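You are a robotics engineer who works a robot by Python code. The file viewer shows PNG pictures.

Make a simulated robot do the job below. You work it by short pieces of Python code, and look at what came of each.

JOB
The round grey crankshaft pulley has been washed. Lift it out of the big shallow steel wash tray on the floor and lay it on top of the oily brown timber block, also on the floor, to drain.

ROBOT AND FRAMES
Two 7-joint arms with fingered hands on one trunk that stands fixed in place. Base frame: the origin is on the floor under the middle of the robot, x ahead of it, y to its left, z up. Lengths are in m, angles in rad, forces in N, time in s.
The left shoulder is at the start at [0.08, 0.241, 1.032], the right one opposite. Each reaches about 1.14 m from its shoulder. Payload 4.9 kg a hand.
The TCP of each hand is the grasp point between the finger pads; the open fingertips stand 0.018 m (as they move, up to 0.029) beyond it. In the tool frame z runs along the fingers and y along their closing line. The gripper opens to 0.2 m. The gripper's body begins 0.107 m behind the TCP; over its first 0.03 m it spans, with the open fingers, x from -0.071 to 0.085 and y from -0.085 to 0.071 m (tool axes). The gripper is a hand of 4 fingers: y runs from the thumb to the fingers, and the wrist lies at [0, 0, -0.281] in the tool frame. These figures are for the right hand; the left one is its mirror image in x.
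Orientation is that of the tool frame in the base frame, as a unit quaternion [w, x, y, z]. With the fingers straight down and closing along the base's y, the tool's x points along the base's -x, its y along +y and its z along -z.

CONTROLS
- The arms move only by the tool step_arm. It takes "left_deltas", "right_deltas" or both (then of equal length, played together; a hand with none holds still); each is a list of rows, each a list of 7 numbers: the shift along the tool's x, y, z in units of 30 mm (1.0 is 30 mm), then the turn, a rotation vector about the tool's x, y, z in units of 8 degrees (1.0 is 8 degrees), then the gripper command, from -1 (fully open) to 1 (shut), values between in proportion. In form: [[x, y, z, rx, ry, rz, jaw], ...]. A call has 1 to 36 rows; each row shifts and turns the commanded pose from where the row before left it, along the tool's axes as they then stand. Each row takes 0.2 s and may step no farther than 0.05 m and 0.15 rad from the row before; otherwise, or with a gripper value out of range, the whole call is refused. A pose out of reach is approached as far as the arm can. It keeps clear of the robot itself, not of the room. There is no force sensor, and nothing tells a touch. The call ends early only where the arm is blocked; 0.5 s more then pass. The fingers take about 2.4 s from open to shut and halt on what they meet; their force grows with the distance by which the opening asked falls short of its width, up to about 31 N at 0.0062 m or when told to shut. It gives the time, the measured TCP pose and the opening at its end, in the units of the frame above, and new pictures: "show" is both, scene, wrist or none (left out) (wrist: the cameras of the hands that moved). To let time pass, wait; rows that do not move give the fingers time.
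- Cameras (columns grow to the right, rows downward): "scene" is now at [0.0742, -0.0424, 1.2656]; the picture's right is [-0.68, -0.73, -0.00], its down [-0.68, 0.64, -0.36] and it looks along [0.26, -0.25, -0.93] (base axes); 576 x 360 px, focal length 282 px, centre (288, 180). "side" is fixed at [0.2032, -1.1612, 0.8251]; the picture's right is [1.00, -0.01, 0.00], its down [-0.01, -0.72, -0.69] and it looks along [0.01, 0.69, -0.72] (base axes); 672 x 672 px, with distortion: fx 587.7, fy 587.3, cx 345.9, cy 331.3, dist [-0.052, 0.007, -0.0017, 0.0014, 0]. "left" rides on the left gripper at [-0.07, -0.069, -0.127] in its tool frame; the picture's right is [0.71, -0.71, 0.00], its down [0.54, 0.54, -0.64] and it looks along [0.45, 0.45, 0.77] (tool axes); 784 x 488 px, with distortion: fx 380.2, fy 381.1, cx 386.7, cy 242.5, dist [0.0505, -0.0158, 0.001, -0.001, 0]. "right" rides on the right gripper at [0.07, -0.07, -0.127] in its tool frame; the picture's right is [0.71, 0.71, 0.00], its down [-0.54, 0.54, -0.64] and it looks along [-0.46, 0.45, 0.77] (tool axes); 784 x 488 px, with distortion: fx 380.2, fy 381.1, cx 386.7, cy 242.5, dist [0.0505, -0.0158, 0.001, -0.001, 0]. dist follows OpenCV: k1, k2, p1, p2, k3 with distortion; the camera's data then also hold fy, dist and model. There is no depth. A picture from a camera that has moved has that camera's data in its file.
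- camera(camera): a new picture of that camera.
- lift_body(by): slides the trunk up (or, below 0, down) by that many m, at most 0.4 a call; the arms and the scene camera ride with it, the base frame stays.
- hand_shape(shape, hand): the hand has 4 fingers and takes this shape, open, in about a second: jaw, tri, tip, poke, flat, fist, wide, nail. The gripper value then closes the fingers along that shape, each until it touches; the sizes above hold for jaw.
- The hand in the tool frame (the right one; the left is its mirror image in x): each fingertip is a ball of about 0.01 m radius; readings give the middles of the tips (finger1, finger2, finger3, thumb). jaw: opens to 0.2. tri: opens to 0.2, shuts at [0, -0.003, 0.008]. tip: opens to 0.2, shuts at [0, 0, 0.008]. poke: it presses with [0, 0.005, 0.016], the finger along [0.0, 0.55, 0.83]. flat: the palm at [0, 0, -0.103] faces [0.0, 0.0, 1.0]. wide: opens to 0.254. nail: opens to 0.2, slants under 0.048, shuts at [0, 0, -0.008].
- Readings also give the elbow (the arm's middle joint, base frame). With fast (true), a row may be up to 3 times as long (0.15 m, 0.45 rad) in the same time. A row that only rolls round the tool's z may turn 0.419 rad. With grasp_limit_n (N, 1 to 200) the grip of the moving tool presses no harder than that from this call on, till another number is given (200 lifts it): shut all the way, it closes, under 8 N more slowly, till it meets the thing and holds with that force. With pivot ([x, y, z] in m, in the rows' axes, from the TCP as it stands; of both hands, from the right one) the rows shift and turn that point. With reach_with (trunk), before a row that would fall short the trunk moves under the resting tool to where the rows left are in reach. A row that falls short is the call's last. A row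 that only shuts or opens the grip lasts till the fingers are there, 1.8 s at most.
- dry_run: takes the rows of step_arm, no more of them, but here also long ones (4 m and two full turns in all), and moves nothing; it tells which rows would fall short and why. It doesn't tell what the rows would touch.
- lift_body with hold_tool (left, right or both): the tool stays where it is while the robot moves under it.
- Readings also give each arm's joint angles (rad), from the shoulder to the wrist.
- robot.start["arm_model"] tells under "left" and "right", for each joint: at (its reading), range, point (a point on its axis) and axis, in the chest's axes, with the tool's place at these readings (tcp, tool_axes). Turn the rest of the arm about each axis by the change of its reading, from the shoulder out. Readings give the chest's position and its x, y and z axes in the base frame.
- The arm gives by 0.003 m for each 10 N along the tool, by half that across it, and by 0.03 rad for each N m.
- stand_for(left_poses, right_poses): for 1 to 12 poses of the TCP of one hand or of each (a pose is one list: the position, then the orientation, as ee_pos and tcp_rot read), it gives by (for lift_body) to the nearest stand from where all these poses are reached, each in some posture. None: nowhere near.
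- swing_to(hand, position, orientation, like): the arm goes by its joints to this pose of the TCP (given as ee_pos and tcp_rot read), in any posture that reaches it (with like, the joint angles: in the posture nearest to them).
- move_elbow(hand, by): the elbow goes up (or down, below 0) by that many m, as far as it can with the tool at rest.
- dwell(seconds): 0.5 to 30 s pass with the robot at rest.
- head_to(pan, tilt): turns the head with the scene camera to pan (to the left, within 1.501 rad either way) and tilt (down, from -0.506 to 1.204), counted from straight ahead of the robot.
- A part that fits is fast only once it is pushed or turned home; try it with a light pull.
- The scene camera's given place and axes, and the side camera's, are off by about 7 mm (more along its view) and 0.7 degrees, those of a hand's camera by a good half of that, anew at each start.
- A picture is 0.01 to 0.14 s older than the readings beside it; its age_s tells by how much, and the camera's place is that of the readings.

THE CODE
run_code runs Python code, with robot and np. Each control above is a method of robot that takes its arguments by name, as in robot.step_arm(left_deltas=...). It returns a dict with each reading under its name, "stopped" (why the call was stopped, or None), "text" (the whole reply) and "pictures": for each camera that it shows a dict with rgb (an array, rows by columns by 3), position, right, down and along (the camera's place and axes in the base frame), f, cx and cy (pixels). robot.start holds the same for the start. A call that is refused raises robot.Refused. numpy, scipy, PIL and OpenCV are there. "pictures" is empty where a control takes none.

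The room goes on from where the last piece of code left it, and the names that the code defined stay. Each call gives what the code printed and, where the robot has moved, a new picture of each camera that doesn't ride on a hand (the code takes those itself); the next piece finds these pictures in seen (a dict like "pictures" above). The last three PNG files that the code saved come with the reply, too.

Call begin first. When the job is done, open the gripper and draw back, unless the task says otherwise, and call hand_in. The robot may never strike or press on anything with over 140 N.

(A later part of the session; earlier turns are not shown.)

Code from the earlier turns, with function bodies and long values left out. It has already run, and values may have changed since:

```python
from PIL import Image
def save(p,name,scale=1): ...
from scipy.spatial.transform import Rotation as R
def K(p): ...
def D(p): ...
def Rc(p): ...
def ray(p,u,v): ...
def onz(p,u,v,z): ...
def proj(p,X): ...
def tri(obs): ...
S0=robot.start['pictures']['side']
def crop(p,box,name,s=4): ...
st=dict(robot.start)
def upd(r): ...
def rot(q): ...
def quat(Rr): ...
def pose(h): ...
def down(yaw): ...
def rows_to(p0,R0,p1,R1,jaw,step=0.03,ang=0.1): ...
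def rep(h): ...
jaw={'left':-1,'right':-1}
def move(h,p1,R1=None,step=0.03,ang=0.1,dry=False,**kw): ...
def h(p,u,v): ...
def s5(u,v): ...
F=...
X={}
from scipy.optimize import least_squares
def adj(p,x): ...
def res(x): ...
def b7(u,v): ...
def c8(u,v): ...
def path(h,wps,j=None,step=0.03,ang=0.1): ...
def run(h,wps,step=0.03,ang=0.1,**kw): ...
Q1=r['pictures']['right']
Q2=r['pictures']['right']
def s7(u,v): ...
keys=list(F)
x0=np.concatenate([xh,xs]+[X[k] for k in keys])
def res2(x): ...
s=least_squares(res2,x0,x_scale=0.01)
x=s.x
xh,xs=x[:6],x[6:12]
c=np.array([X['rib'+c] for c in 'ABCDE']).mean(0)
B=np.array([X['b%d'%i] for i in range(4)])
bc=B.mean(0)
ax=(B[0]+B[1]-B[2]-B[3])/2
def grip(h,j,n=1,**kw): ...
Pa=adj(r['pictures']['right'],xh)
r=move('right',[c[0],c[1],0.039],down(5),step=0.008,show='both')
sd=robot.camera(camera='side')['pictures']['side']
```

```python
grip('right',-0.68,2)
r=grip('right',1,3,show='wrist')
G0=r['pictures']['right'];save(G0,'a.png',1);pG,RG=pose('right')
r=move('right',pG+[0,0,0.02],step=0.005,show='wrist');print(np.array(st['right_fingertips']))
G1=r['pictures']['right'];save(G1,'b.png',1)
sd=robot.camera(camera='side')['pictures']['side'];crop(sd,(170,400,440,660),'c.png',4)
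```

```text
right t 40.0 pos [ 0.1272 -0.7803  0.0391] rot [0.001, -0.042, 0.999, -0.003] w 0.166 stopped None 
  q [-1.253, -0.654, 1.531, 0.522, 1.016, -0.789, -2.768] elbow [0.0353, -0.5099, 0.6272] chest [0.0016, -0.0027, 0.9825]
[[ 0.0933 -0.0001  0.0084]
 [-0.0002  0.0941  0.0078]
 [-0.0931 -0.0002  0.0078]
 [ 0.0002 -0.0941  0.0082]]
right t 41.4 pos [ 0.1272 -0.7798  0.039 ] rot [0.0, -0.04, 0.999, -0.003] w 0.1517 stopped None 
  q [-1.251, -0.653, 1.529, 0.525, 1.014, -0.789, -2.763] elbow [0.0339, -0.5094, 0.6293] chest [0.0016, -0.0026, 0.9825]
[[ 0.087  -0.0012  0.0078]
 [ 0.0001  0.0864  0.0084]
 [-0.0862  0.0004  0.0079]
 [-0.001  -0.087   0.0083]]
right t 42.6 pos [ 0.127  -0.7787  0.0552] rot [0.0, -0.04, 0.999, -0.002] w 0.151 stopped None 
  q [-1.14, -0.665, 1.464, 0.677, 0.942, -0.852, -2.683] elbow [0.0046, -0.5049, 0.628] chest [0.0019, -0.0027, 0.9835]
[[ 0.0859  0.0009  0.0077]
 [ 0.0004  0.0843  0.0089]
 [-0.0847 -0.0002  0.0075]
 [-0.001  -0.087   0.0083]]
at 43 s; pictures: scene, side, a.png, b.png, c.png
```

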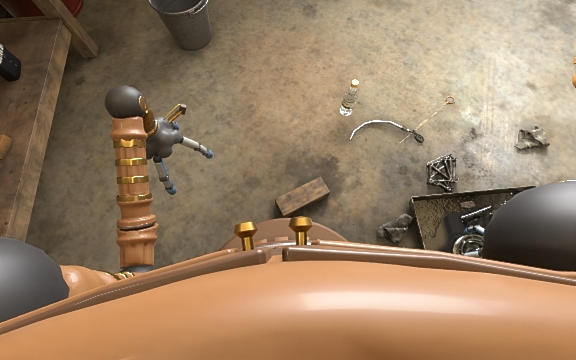

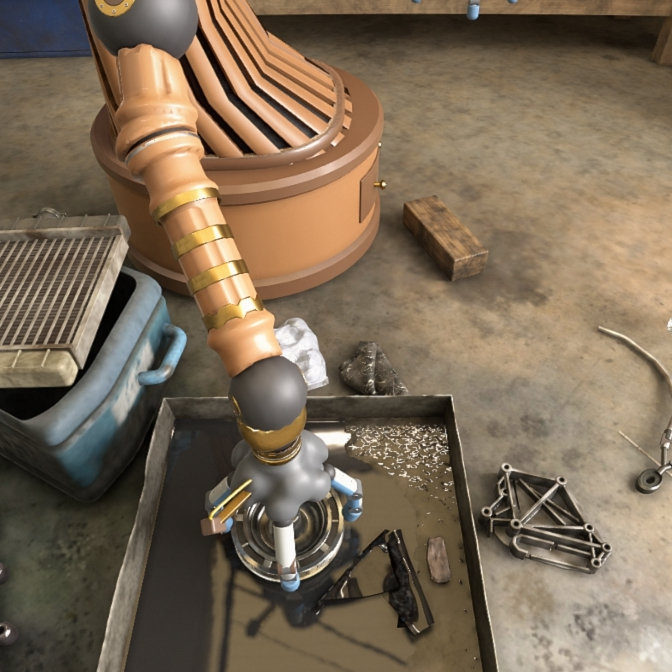

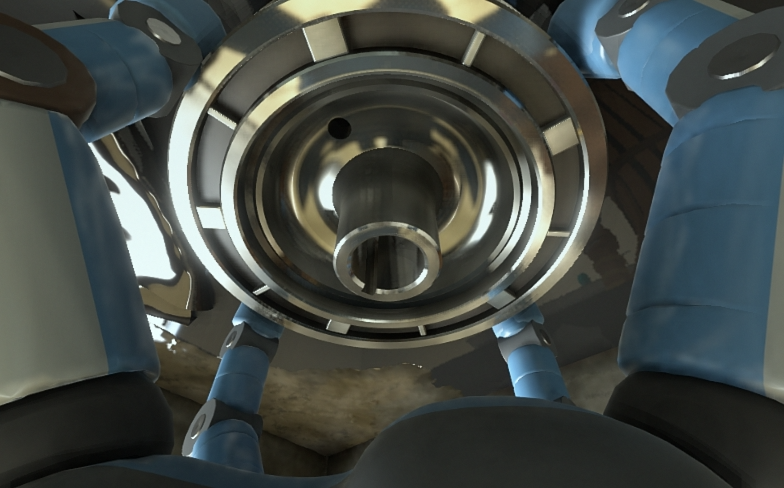

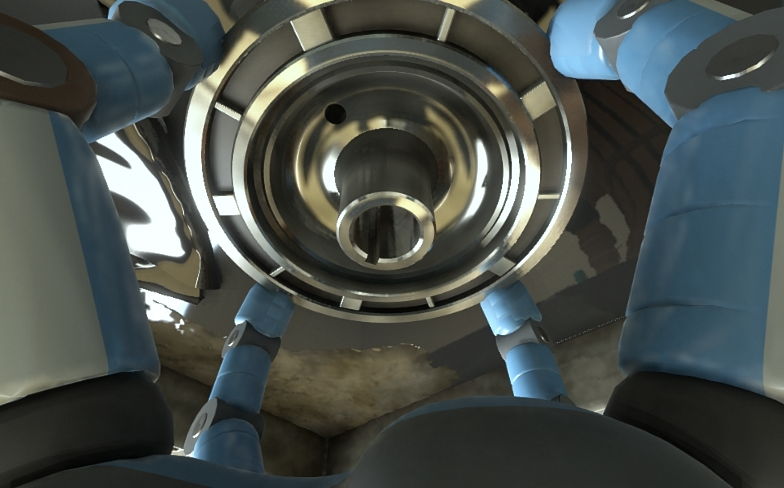

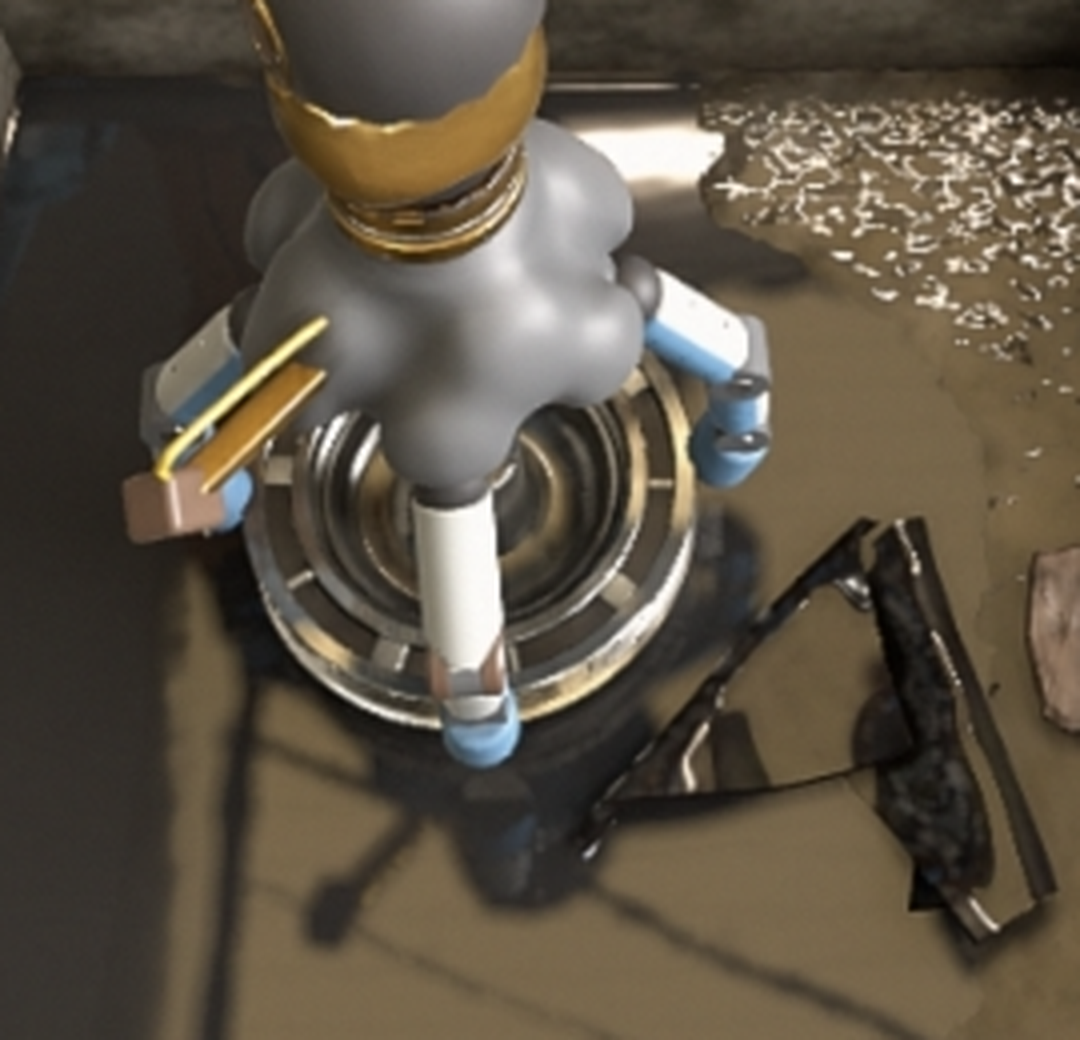

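```python
r=upd(robot.dwell(seconds=1.0));rep('right');print(r['text'])
r=robot.camera(camera='right');G2=r['pictures']['right'];save(G2,'a.png',2)
r=grip('right',-0.95,3,show='wrist');G3=r['pictures']['right'];save(G3,'b.png',2)
```

```text
right t 43.6 pos [ 0.1269 -0.7788  0.0553] rot [0.0, -0.04, 0.999, -0.002] w 0.1509 stopped None 
  q [-1.14, -0.665, 1.464, 0.677, 0.944, -0.85, -2.684] elbow [0.004, -0.5069, 0.6294] chest [0.002, -0.0026, 0.9835]
time_s: 43.6
left_ee_pos: [0.5001, 0.3208, 0.4009]
left_tcp_rot: [0.0, 0.0, 1.0, 0.001]
left_gripper_width: 0.2
left_shape: jaw
left_fingertips: [[-0.1105, -0.0004, 0.0079], [0.0002, 0.11, 0.0083], [0.11, -0.0006, 0.0078], [0.0003, -0.1106, 0.0081]]
left_joint angles: [-1.408, -0.195, 1.461, 2.039, 0.216, -2.005, 1.613]
left_elbow: [0.1088, 0.3307, 0.5433]
right_ee_pos: [0.1269, -0.7788, 0.0553]
right_tcp_rot: [0.0, -0.04, 0.999, -0.002]
right_gripper_width: 0.1509
right_shape: jaw
right_fingertips: [[0.0859, 0.0009, 0.0077], [0.0004, 0.0843, 0.0089], [-0.0847, -0.0002, 0.0075], [-0.001, -0.087, 0.0083]]
right_joint angles: [-1.14, -0.665, 1.464, 0.677, 0.944, -0.85, -2.684]
right_elbow: [0.004, -0.5069, 0.6294]
trunk travel left (down, up): [0.0, 0.84]
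chest position: [0.002, -0.0026, 0.9835]
chest axes: [[1.0, 0.0, -0.0016], [0.0, 1.0, 0.0027], [0.0016, -0.0027, 1.0]]
head pan, tilt: [-0.098, 1.201]
right t 45.6 pos [ 0.1272 -0.7792  0.0599] rot [0.0, -0.04, 0.999, -0.003] w 0.1965 stopped None 
  q [-1.126, -0.667, 1.457, 0.696, 0.935, -0.859, -2.676] elbow [0.0023, -0.5041, 0.6298] chest [0.0012, -0.0015, 0.9824]
[[ 0.1086  0.0004  0.0087]
 [-0.0004  0.1082  0.0078]
 [-0.1077  0.0001  0.0077]
 [-0.0003 -0.1084  0.0075]]
at 46 s; pictures: scene, side, a.png, b.png
```

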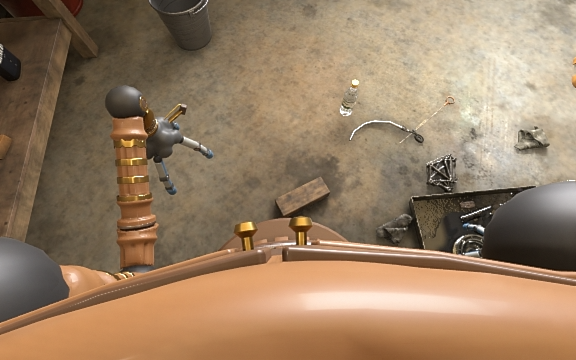

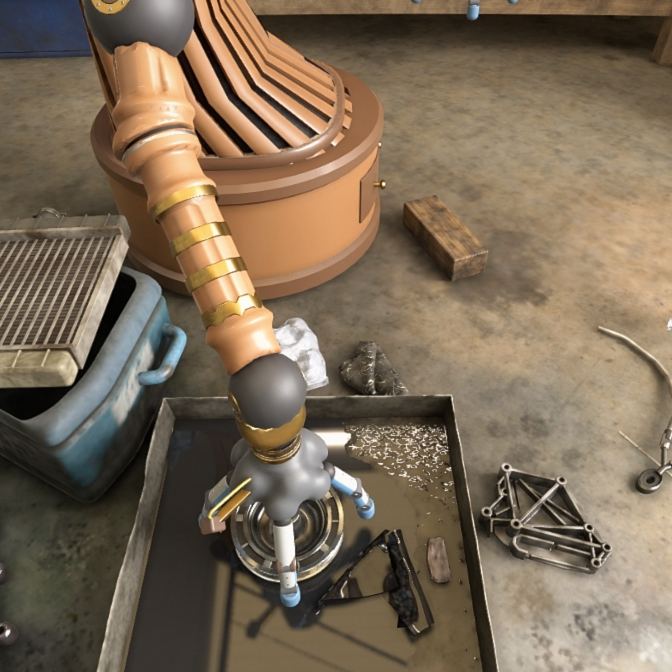

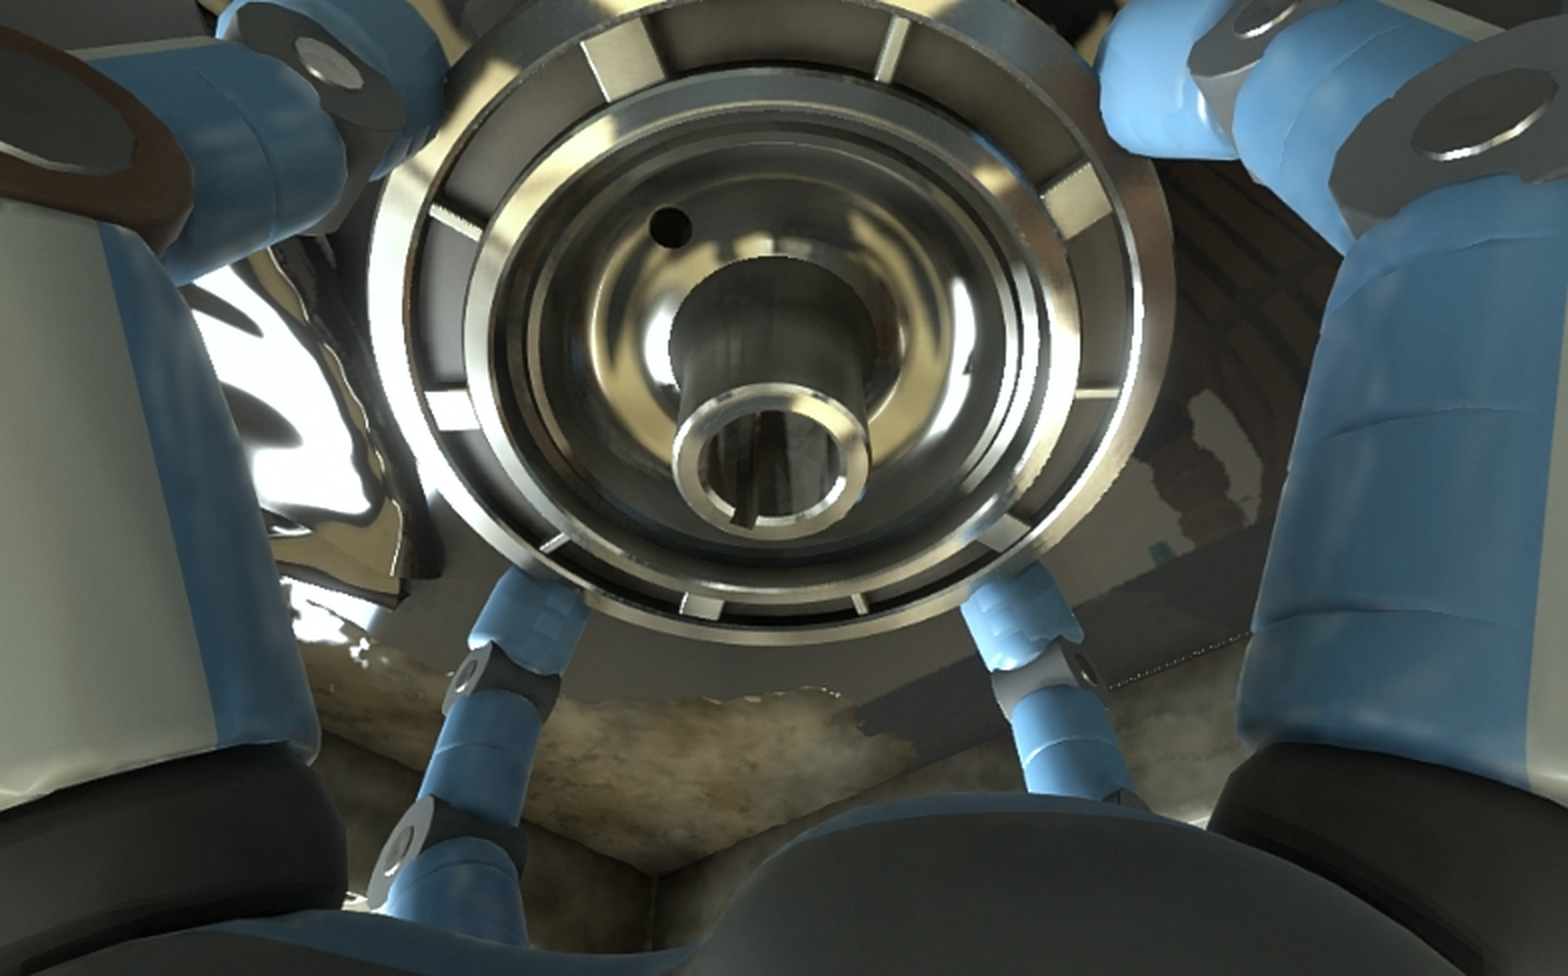

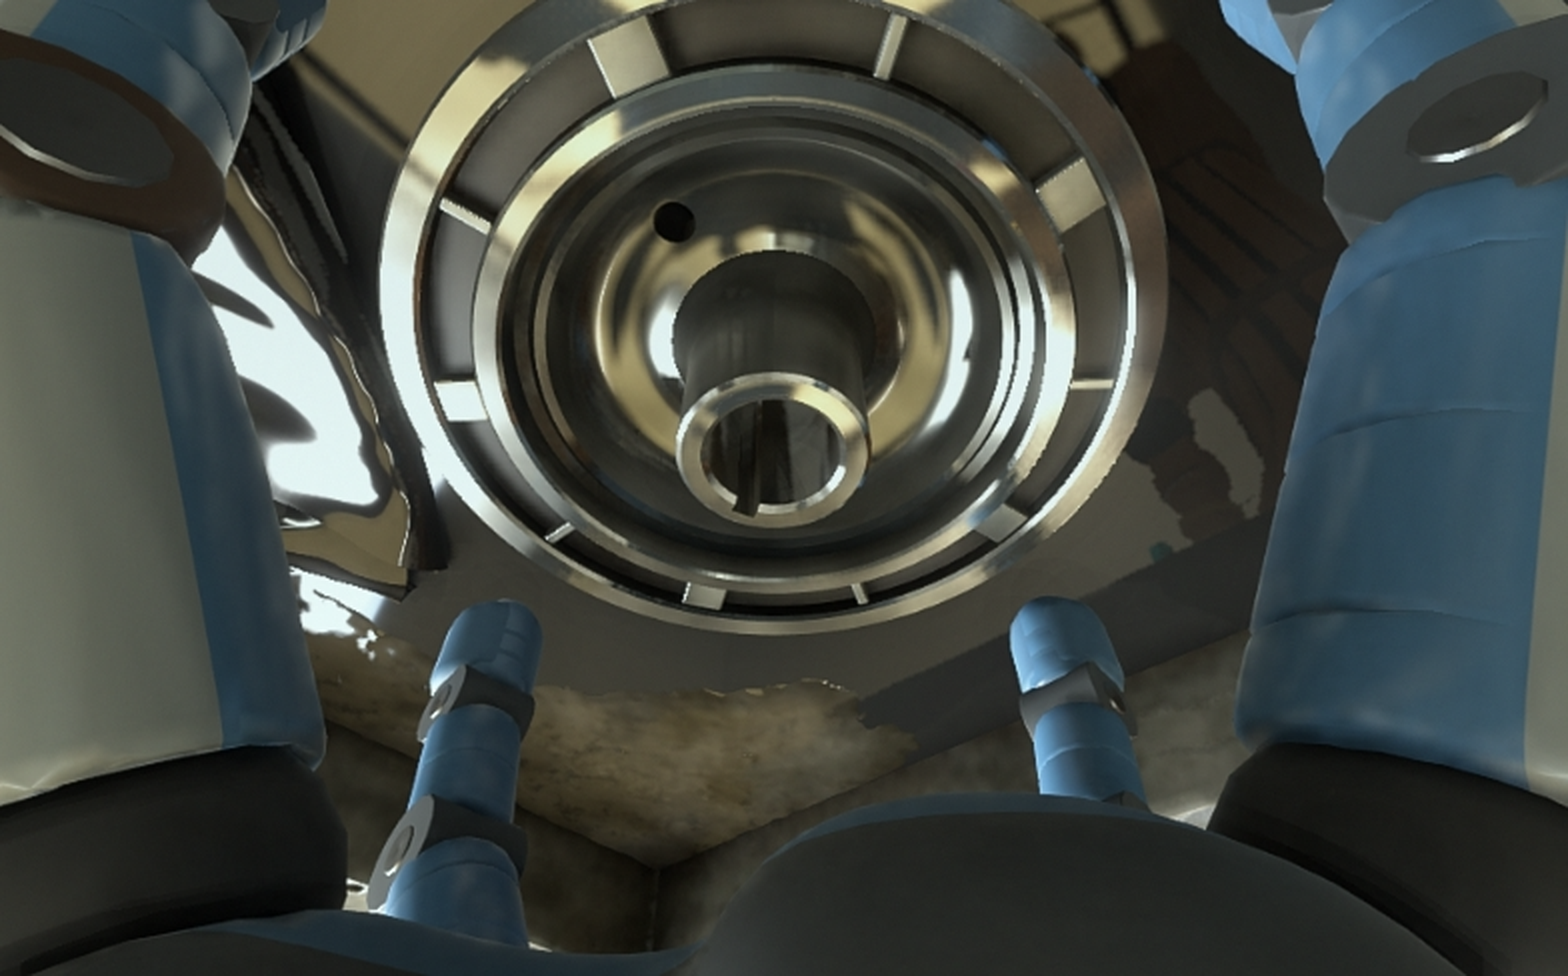

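```python
def tilt(yaw,t):
    az=np.radians(yaw+45);axis=np.array([np.sin(az),-np.cos(az),0])
    return R.from_rotvec(axis*np.radians(t))*down(yaw)
Rt=tilt(-165,25);print(Rt.apply([0,0,1]),Rt.apply([0.07,-0.07,-0.127]))
move('right',[c[0],c[1],0.18],down(5),step=0.02)
rows=path('right',[([0.27,-0.60,0.2],down(-80)),([0.29,-0.56,0.2],down(-165)),([0.27,-0.56,0.14],Rt)],ang=0.14)
print(len(rows),robot.dry_run(right_deltas=rows)['text'])
```

```text
[-0.2113 -0.366  -0.9063] [0.0717 0.1242 0.0733]
right t 47.5 pos [ 0.126  -0.7799  0.1798] rot [0.0, -0.046, 0.999, 0.001] w 0.1965 stopped None 
  q [-0.806, -0.749, 1.347, 1.232, 0.805, -1.175, -2.508] elbow [-0.0955, -0.4832, 0.6498] chest [0.0008, -0.0017, 0.9807]
26 every row is in reach
right fingertips at the last pose, as now bent (base frame): [[0.37, -0.542, 0.102], [0.3, -0.661, 0.166], [0.169, -0.585, 0.166], [0.238, -0.465, 0.102]]
at 47 s; pictures: scene, side
```

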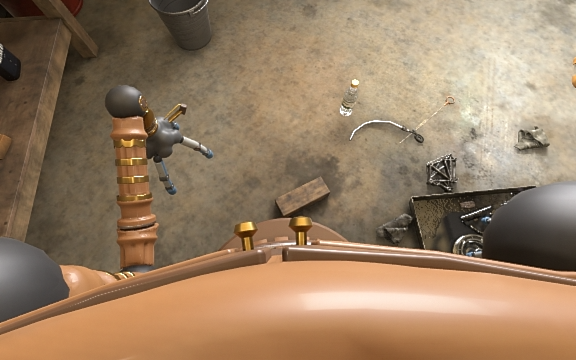

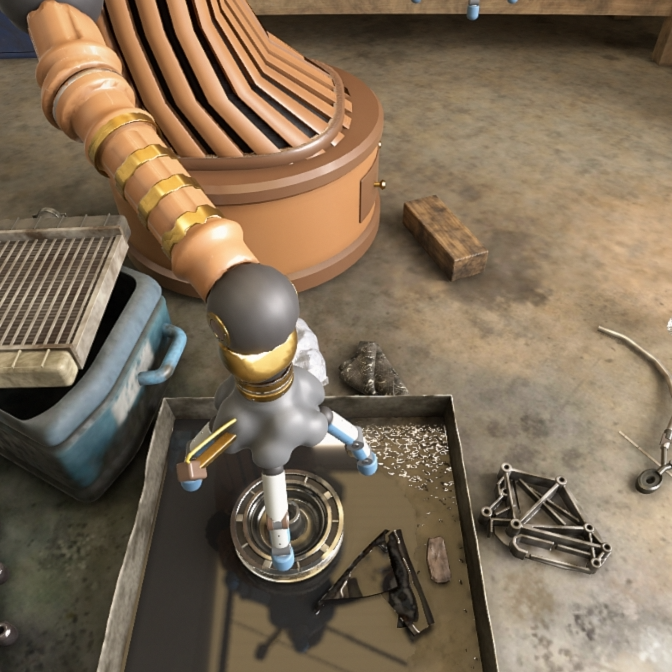

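```python
r=upd(robot.step_arm(right_deltas=rows,show='wrist'));rep('right')
L1=r['pictures']['right'];save(L1,'a.png',2)
La=adj(L1,xh);u,v=proj(La,[c[0],c[1],0.03])[0];print(u,v)
box=(int(u-100),int(v-75),int(u+100),int(v+75));crop(L1,box,'b.png',7);print(box)
```

```text
right t 53.1 pos [ 0.2699 -0.5596  0.1418] rot [0.17, 0.969, 0.125, -0.132] w 0.1965 stopped None 
  q [0.005, -0.272, 0.496, 1.553, -0.312, -1.34, 0.904] elbow [-0.0078, -0.2621, 0.5462] chest [0.0015, 0.0003, 0.9827]
376.05607175946705 241.2857417260747
(276, 166, 476, 316)
at 53 s; pictures: scene, side, a.png, b.png
```

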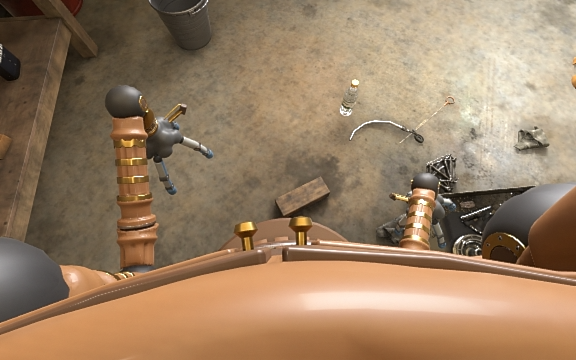

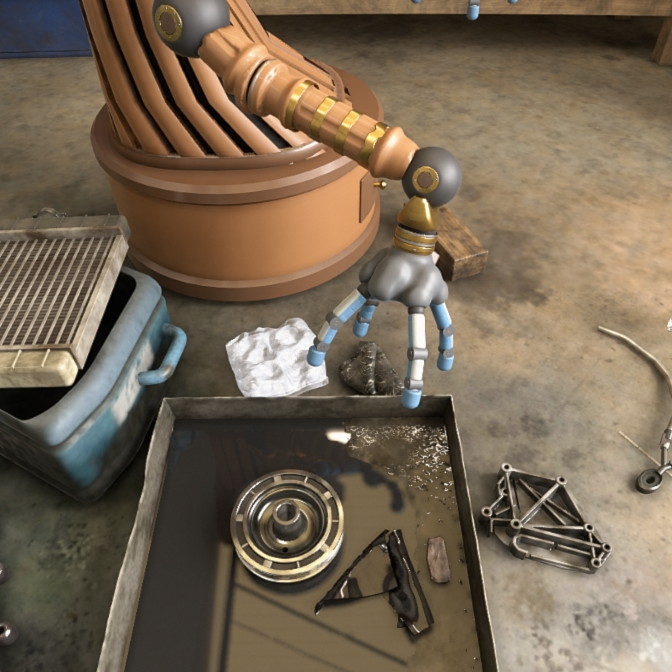

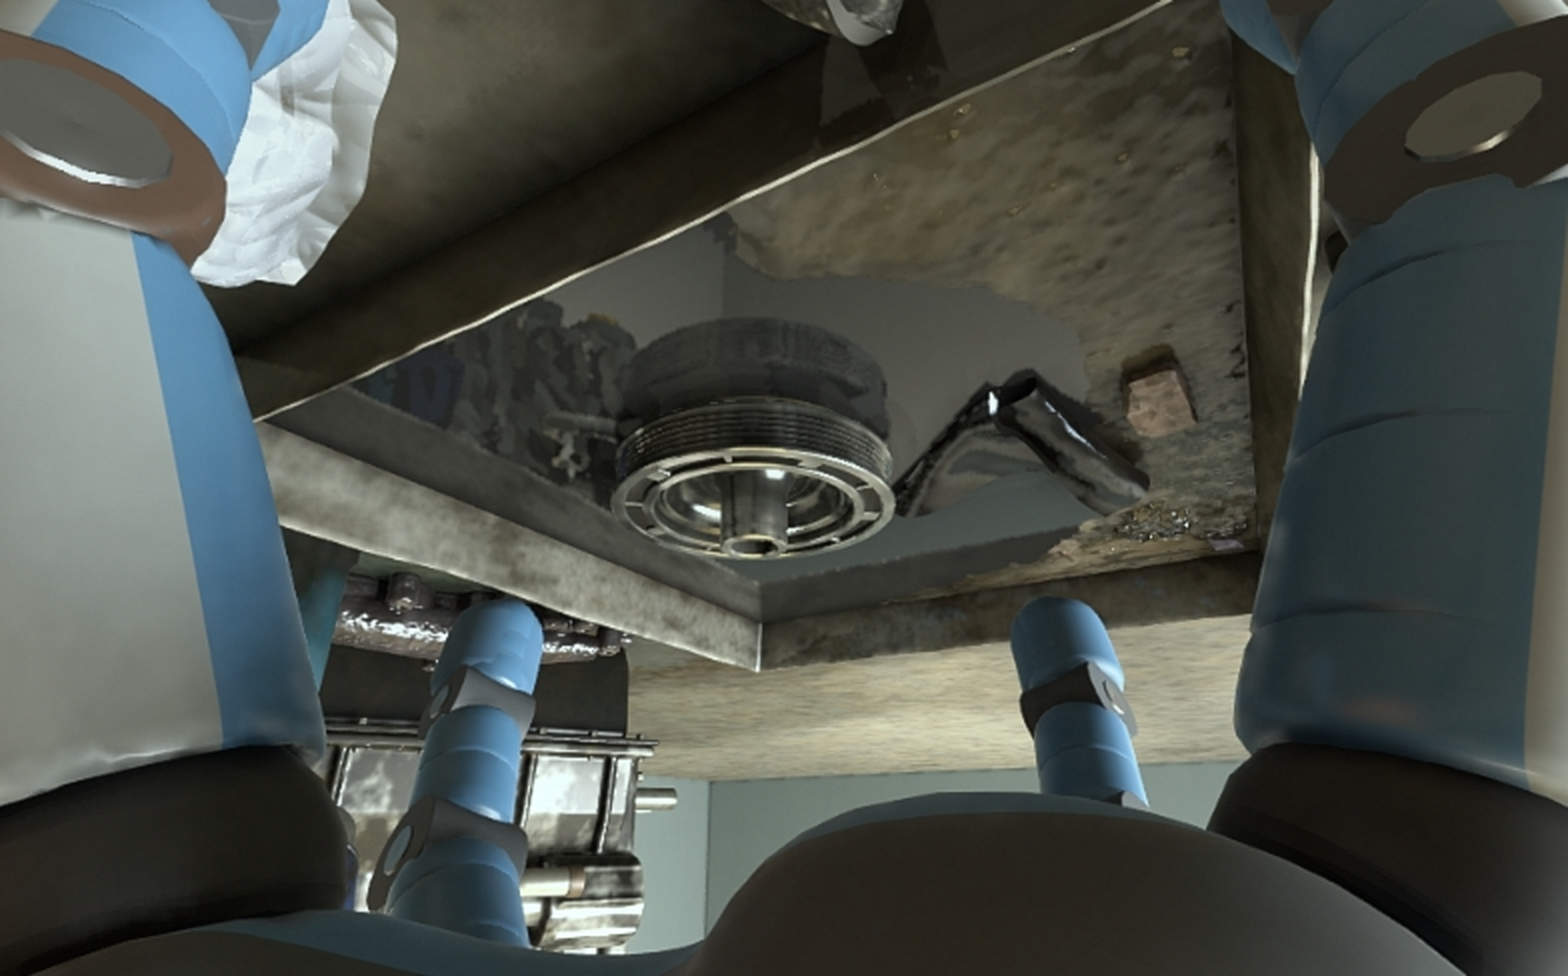

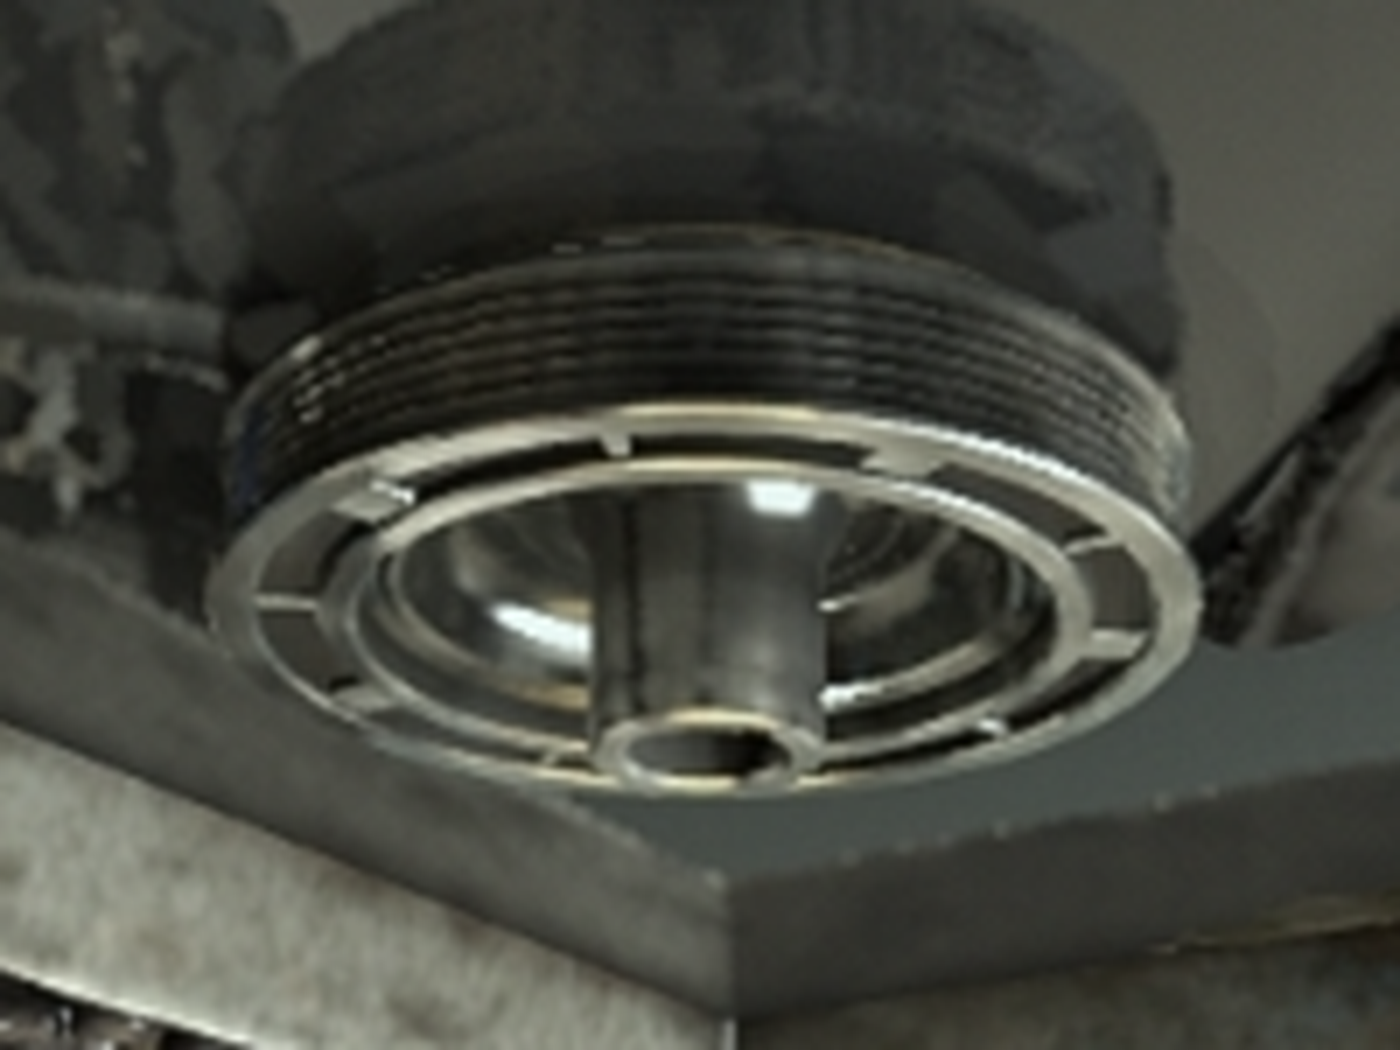

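```python
im=Image.fromarray(L1['rgb']).crop((276,140,476,300)).resize((1400,1120),Image.BICUBIC)
a=np.array(im).astype(float);a=(255*np.clip((a-15)/130,0,1)**0.6).astype(np.uint8)[::-1,::-1].copy()
Image.fromarray(a).save('a.png')
def L7(u,v):return (La,276+u/7-.43,166+v/7-.43)
print('hub',onz(*L7(707,750),0.068),'rim L,R,near,far',[onz(*L7(u,v),0.047) for u,v in[(207,610),(1203,600),(715,405),(710,797)]])
def zcyl(p,u,v,cc,rad):
    o,d=ray(p,u,v);oc=o[:2]-cc[:2];A=d[:2]@d[:2];Bq=2*oc@d[:2];Cq=oc@oc-rad**2
    t=(-Bq-np.sqrt(Bq*Bq-4*A*Cq))/(2*A);return (o+t*d)[2]
cc=onz(*L7(707,750),0.068)
for name,v in[('top edge',405),('lower flange',250),('bottom edge',226),('mirror lower',95)]:print(name,zcyl(*L7(715,v),cc,0.08))
print('mirror top',zcyl(*h(La,758,318),cc,0.08))
```

```text
hub [ 0.1268 -0.7817  0.068 ] rim L,R,near,far [array([ 0.0614, -0.735 ,  0.047 ]), array([ 0.2006, -0.8113,  0.047 ]), array([ 0.1682, -0.7162,  0.047 ]), array([ 0.0841, -0.8512,  0.047 ])]
top edge 0.04832943407553522
lower flange 0.024023177661156275
bottom edge 0.02013786321583652
mirror lower -0.0016708389124189815
mirror top -0.02667049735863411
at 53 s; pictures: a.png
```

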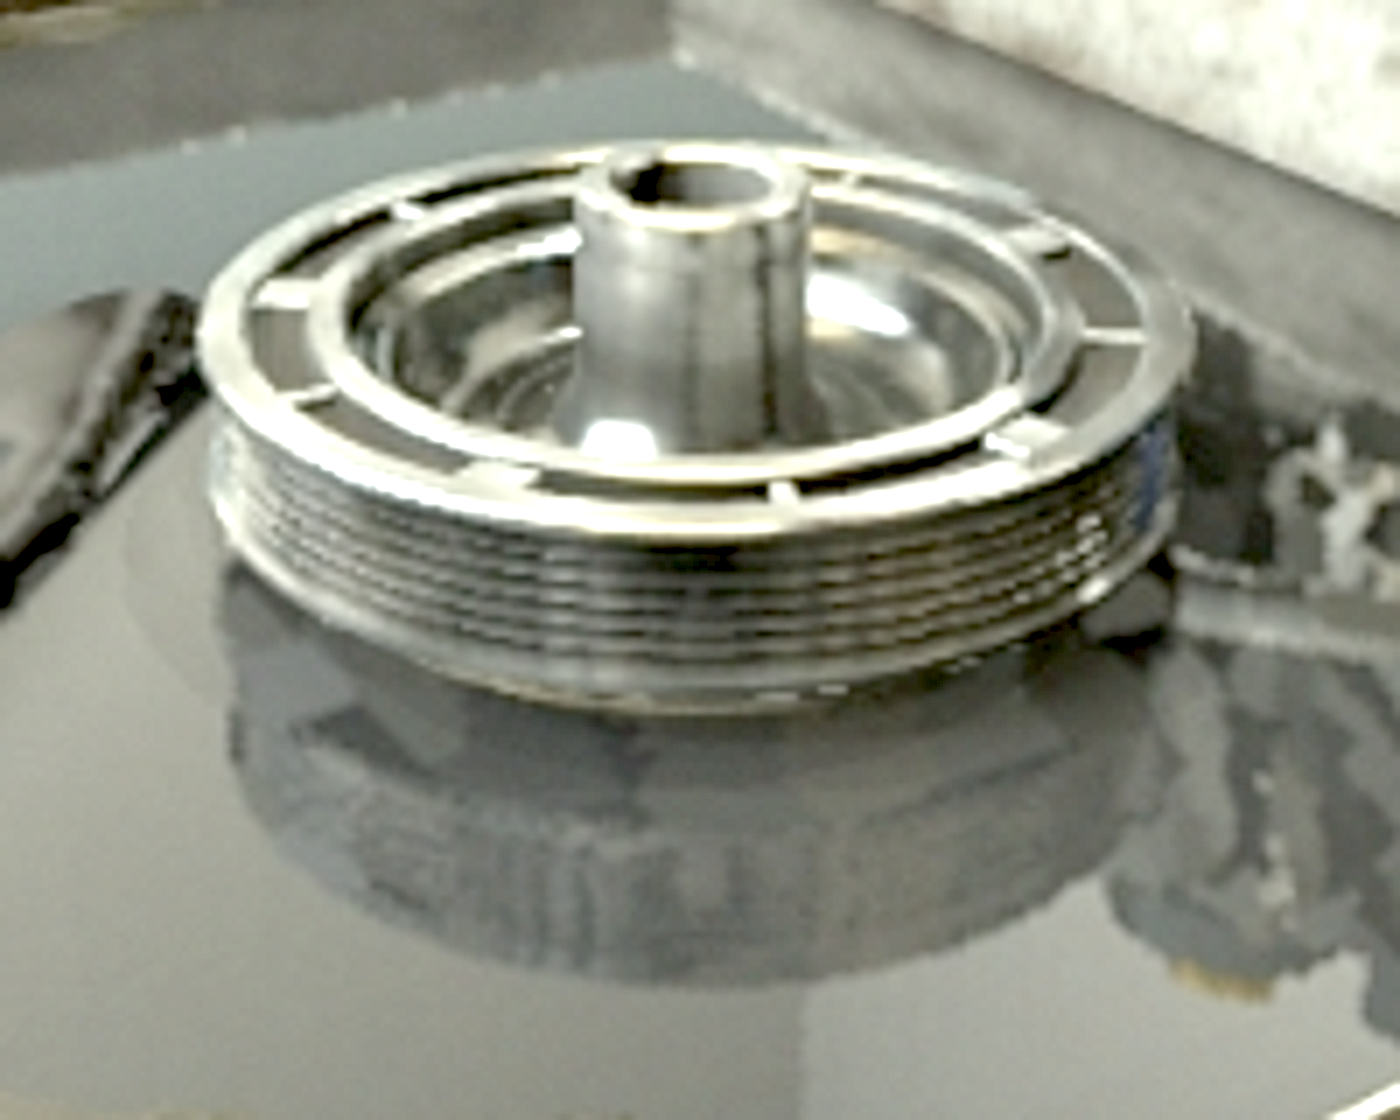

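```python
r=run('right',[([0.27,-0.58,0.2],down(-150)),([c[0],c[1],0.16],down(-83))],step=0.03)
r=move('right',[c[0],c[1],0.08],down(-83),step=0.02,show='wrist')
Pa=adj(r['pictures']['right'],xh);save(Pa,'a.png',2)
print(proj(Pa,[c[0],c[1],0.068])*2)
move('right',[c[0],c[1],0.018],down(-83),step=0.02,dry=True)
```

```text
right t 57.2 pos [ 0.1294 -0.782   0.1598] rot [0.002, 0.659, 0.752, 0.0] w 0.1965 stopped None 
  q [0.747, 0.375, 1.122, 1.161, -0.34, -1.339, -1.89] elbow [0.1885, -0.3907, 0.5731] chest [0.0028, -0.0018, 0.9833]
right t 58.4 pos [ 0.1254 -0.7798  0.0805] rot [0.0, 0.664, 0.748, 0.0] w 0.1965 stopped None 
  q [0.955, 0.447, 1.066, 0.819, -0.435, -1.089, -1.881] elbow [0.1733, -0.4307, 0.5881] chest [0.0027, -0.002, 0.9833]
[[784.5907 399.0585]]
right hand would fall short: row 4 (row 4: the arm is stretched; short by 0.007 m and 0.0 rad; no clear posture reaches the last pose from here; with reach_with the robot looks for a place from which the rows are in reach)
right fingertips at the last pose, as now bent (base frame): [[0.114, -0.673, 0.01], [0.233, -0.767, 0.01], [0.14, -0.887, 0.011], [0.02, -0.793, 0.011]]
at 58 s; pictures: scene, side, a.png
```

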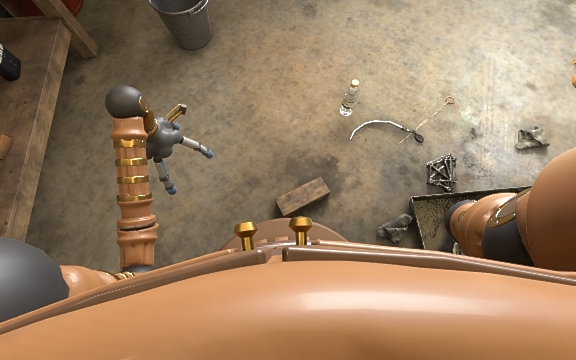

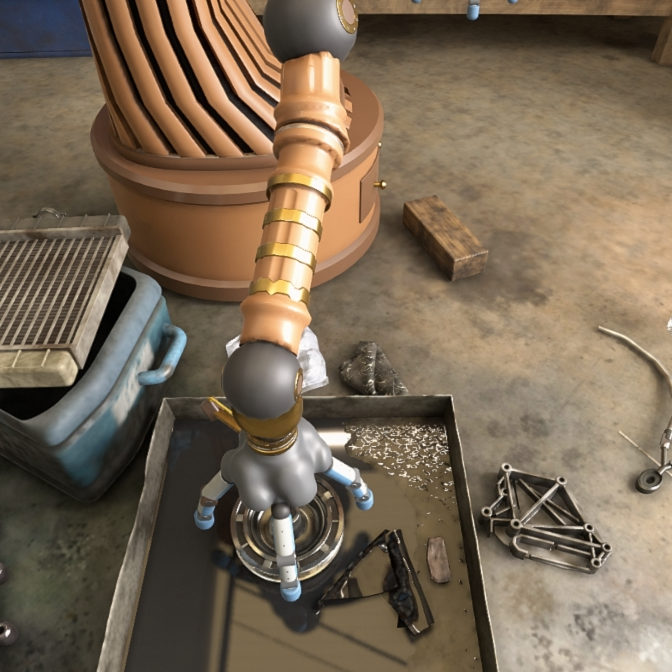

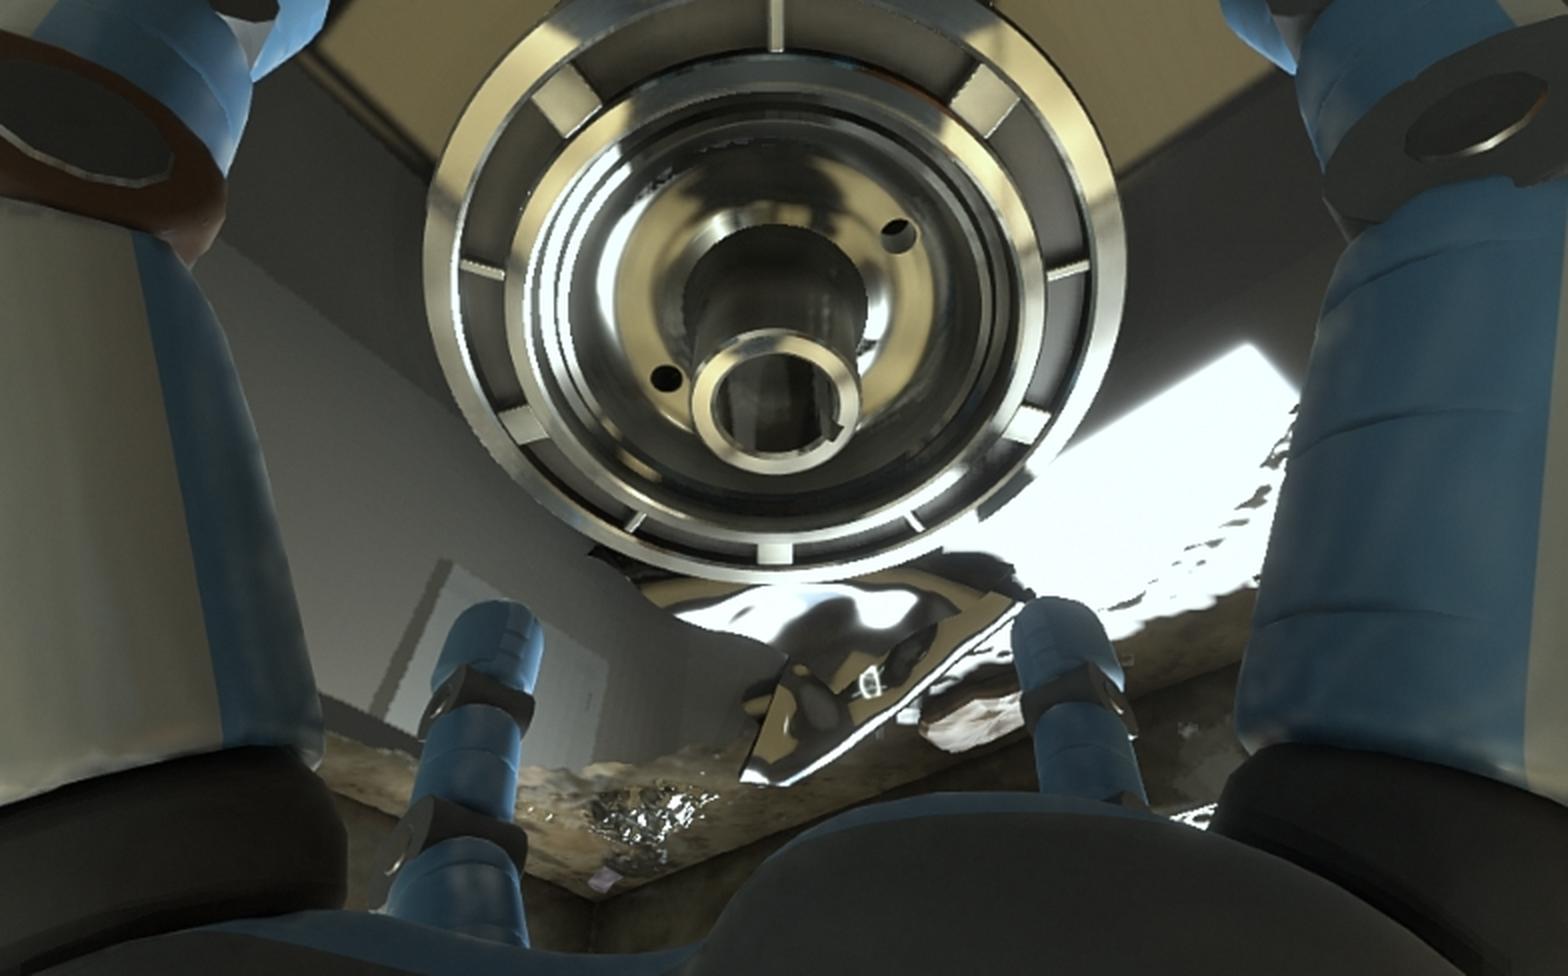

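```python
for z in (0.028,0.026,0.024,0.022):
    print(z,robot.dry_run(right_deltas=path('right',[([c[0],c[1],z],down(-83))],step=0.01))['text'].split('\n')[0])
for t in (1,2):
    print('lean',t,robot.dry_run(right_deltas=path('right',[([c[0],c[1],0.02],R.from_euler('x',-t,degrees=True)*down(-83))],step=0.01))['text'].split('\n')[0])
for yaw in(-120,-30,60):
    rows=path('right',[([c[0],c[1],0.18],down(-83)),([0.42,-0.5,0.18],down((yaw-83)/2)),([bc[0],bc[1],0.18],down(yaw)),([bc[0],bc[1],0.075],down(yaw))],step=0.04)
    print(yaw,len(rows),robot.dry_run(right_deltas=rows)['text'])
```

```text
0.028 every row is in reach
0.026 every row is in reach
0.024 every row is in reach
0.022 right hand would fall short: row 6 (row 6: the arm is stretched; short by 0.004 m and 0.0 rad; no clear posture reaches the last pose from here; with reach_with the robot looks for a place from which the rows are in reach)
lean 1 every row is in reach
lean 2 every row is in reach
-120 27 every row is in reach
right fingertips at the last pose, as now bent (base frame): [[0.491, -0.015, 0.066], [0.53, -0.163, 0.067], [0.383, -0.202, 0.067], [0.344, -0.054, 0.066]]
-30 27 every row is in reach
right fingertips at the last pose, as now bent (base frame): [[0.344, -0.054, 0.066], [0.491, -0.016, 0.066], [0.531, -0.163, 0.067], [0.383, -0.202, 0.067]]
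60 32 every row is in reach
right fingertips at the last pose, as now bent (base frame): [[0.383, -0.202, 0.067], [0.345, -0.055, 0.066], [0.492, -0.015, 0.066], [0.531, -0.163, 0.067]]
at 58 s; pictures: scene, side
```

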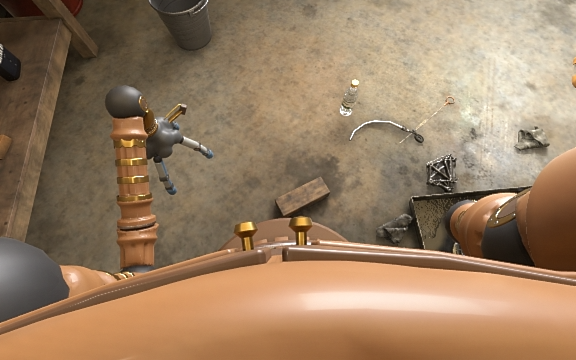

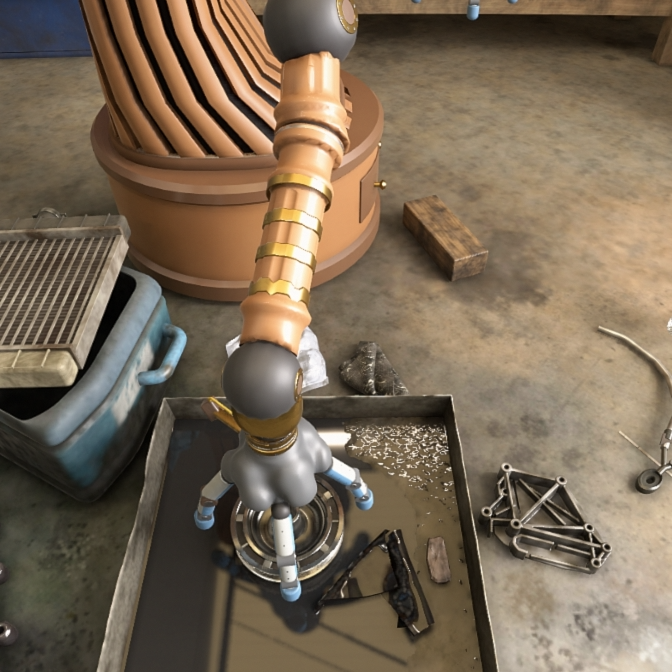

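```python
print('hub',onz(*h(Pa,776,401),0.068))
Rg=R.from_euler('x',-0.7,degrees=True)*down(-83)
cg=np.array([0.1263,-0.7808])
r=move('right',[*cg,0.05],Rg,step=0.01)
r=move('right',[*cg,0.034],Rg,step=0.006)
def nudge(d,h='right',n=1,**kw):
    p,Rr=pose(h);row=[*(Rr.inv().apply(np.array(d)/n)/0.03),0,0,0,jaw[h]]
    return upd(robot.step_arm(**{h+'_deltas':[[float(a) for a in row]]*n},**kw))
def tips(h='right'):
    p,Rr=pose(h);return p+Rr.apply(st[h+'_fingertips'])
zc=pose('right')[0][2]
for i in range(6):
    r=nudge([0,0,-0.002]);zc-=0.002
    p=pose('right')[0];print(round(zc,4),p,tips()[:,2],st['right_joint angles'][3],st['stopped'],'short' in r['text'])
    if p[2]-zc>0.0018:break
```

```text
hub [ 0.1256 -0.7818  0.068 ]
right t 59.6 pos [ 0.1263 -0.7801  0.0492] rot [0.003, 0.664, 0.748, -0.005] w 0.1965 stopped None 
  q [1.08, 0.49, 1.025, 0.621, -0.511, -0.946, -1.855] elbow [0.156, -0.4596, 0.5964] chest [0.0027, -0.002, 0.9833]
right t 60.6 pos [ 0.1251 -0.7819  0.0359] rot [0.004, 0.664, 0.748, -0.006] w 0.1965 stopped None 
  q [1.192, 0.536, 0.984, 0.459, -0.588, -0.853, -1.817] elbow [0.1384, -0.4823, 0.6103] chest [0.0027, -0.002, 0.9833]
0.0339 [ 0.1262 -0.7817  0.032 ] [0.0216 0.0231 0.026  0.0248] 0.435 None False
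0.0319 [ 0.128  -0.7815  0.0304] [0.0202 0.0213 0.0242 0.0233] 0.394 None False
0.0299 [ 0.1265 -0.782   0.0291] [0.0189 0.02   0.0229 0.022 ] 0.367 None False
0.0279 [ 0.1266 -0.7813  0.0272] [0.017  0.0181 0.021  0.0201] 0.321 None False
0.0259 [ 0.126  -0.7831  0.0242] [0.0138 0.015  0.0181 0.0173] 0.237 None False
0.0239 [ 0.1242 -0.7801  0.0225] [0.0123 0.0134 0.0163 0.0154] 0.199 None False
at 64 s; pictures: scene, side
```

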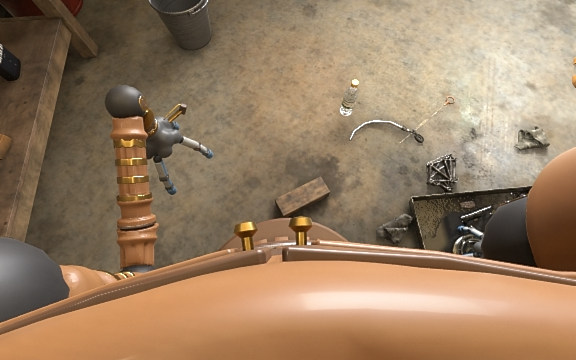

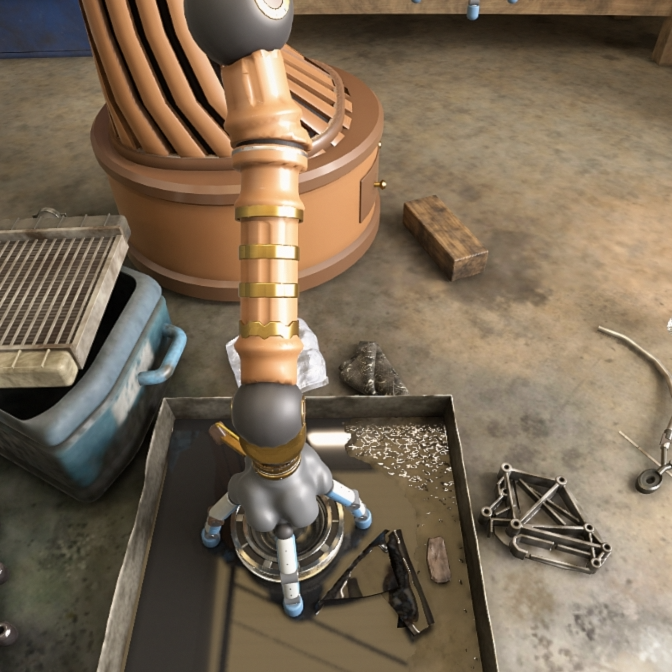

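```python
print(np.array(st['right_fingertips']))
r=nudge([0.001,0,0.001]);rep('right')
grip('right',-0.68,2);print(tips())
r=grip('right',1,3,show='wrist');print(tips())
G0=r['pictures']['right'];save(G0,'a.png',2)
sd=robot.camera(camera='side')['pictures']['side'];crop(sd,(170,400,440,660),'c.png',4)
```

```text
[[ 0.1086  0.0004  0.0087]
 [-0.0004  0.1065  0.0087]
 [-0.1077  0.0001  0.0077]
 [-0.0003 -0.1084  0.0075]]
right t 64.6 pos [ 0.1275 -0.7813  0.0239] rot [0.004, 0.664, 0.748, -0.005] w 0.1965 stopped None 
  q [1.328, 0.604, 0.998, 0.243, -0.763, -0.744, -1.745] elbow [0.1109, -0.5153, 0.6283] chest [0.0023, -0.0024, 0.9823]
right t 66.3 pos [ 0.127  -0.7795  0.023 ] rot [0.0, 0.664, 0.748, -0.004] w 0.1458 stopped None 
  q [1.33, 0.604, 0.993, 0.237, -0.77, -0.749, -1.737] elbow [0.111, -0.514, 0.629] chest [0.0015, -0.0021, 0.9823]
[[ 0.0833  0.0006  0.0083]
 [ 0.0002  0.0848  0.0088]
 [-0.0826  0.0006  0.007 ]
 [-0.0004 -0.0856  0.0078]]
[[ 0.1177 -0.6968  0.0143]
 [ 0.2111 -0.7693  0.0137]
 [ 0.1374 -0.8615  0.0164]
 [ 0.042  -0.7901  0.0157]]
right t 67.5 pos [ 0.127  -0.7806  0.0211] rot [0.0, 0.664, 0.748, -0.004] w 0.1331 stopped None 
  q [1.33, 0.604, 0.993, 0.236, -0.771, -0.747, -1.735] elbow [0.1101, -0.5126, 0.6267] chest [0.0015, -0.0025, 0.9823]
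[[ 0.0742  0.0017  0.0068]
 [ 0.      0.0724  0.0062]
 [-0.0716  0.0014  0.0078]
 [-0.0008 -0.079   0.007 ]]
[[ 0.1199 -0.7068  0.0139]
 [ 0.1989 -0.7721  0.0145]
 [ 0.1368 -0.8516  0.0137]
 [ 0.0486 -0.7908  0.0146]]
at 68 s; pictures: scene, side, a.png, c.png
```

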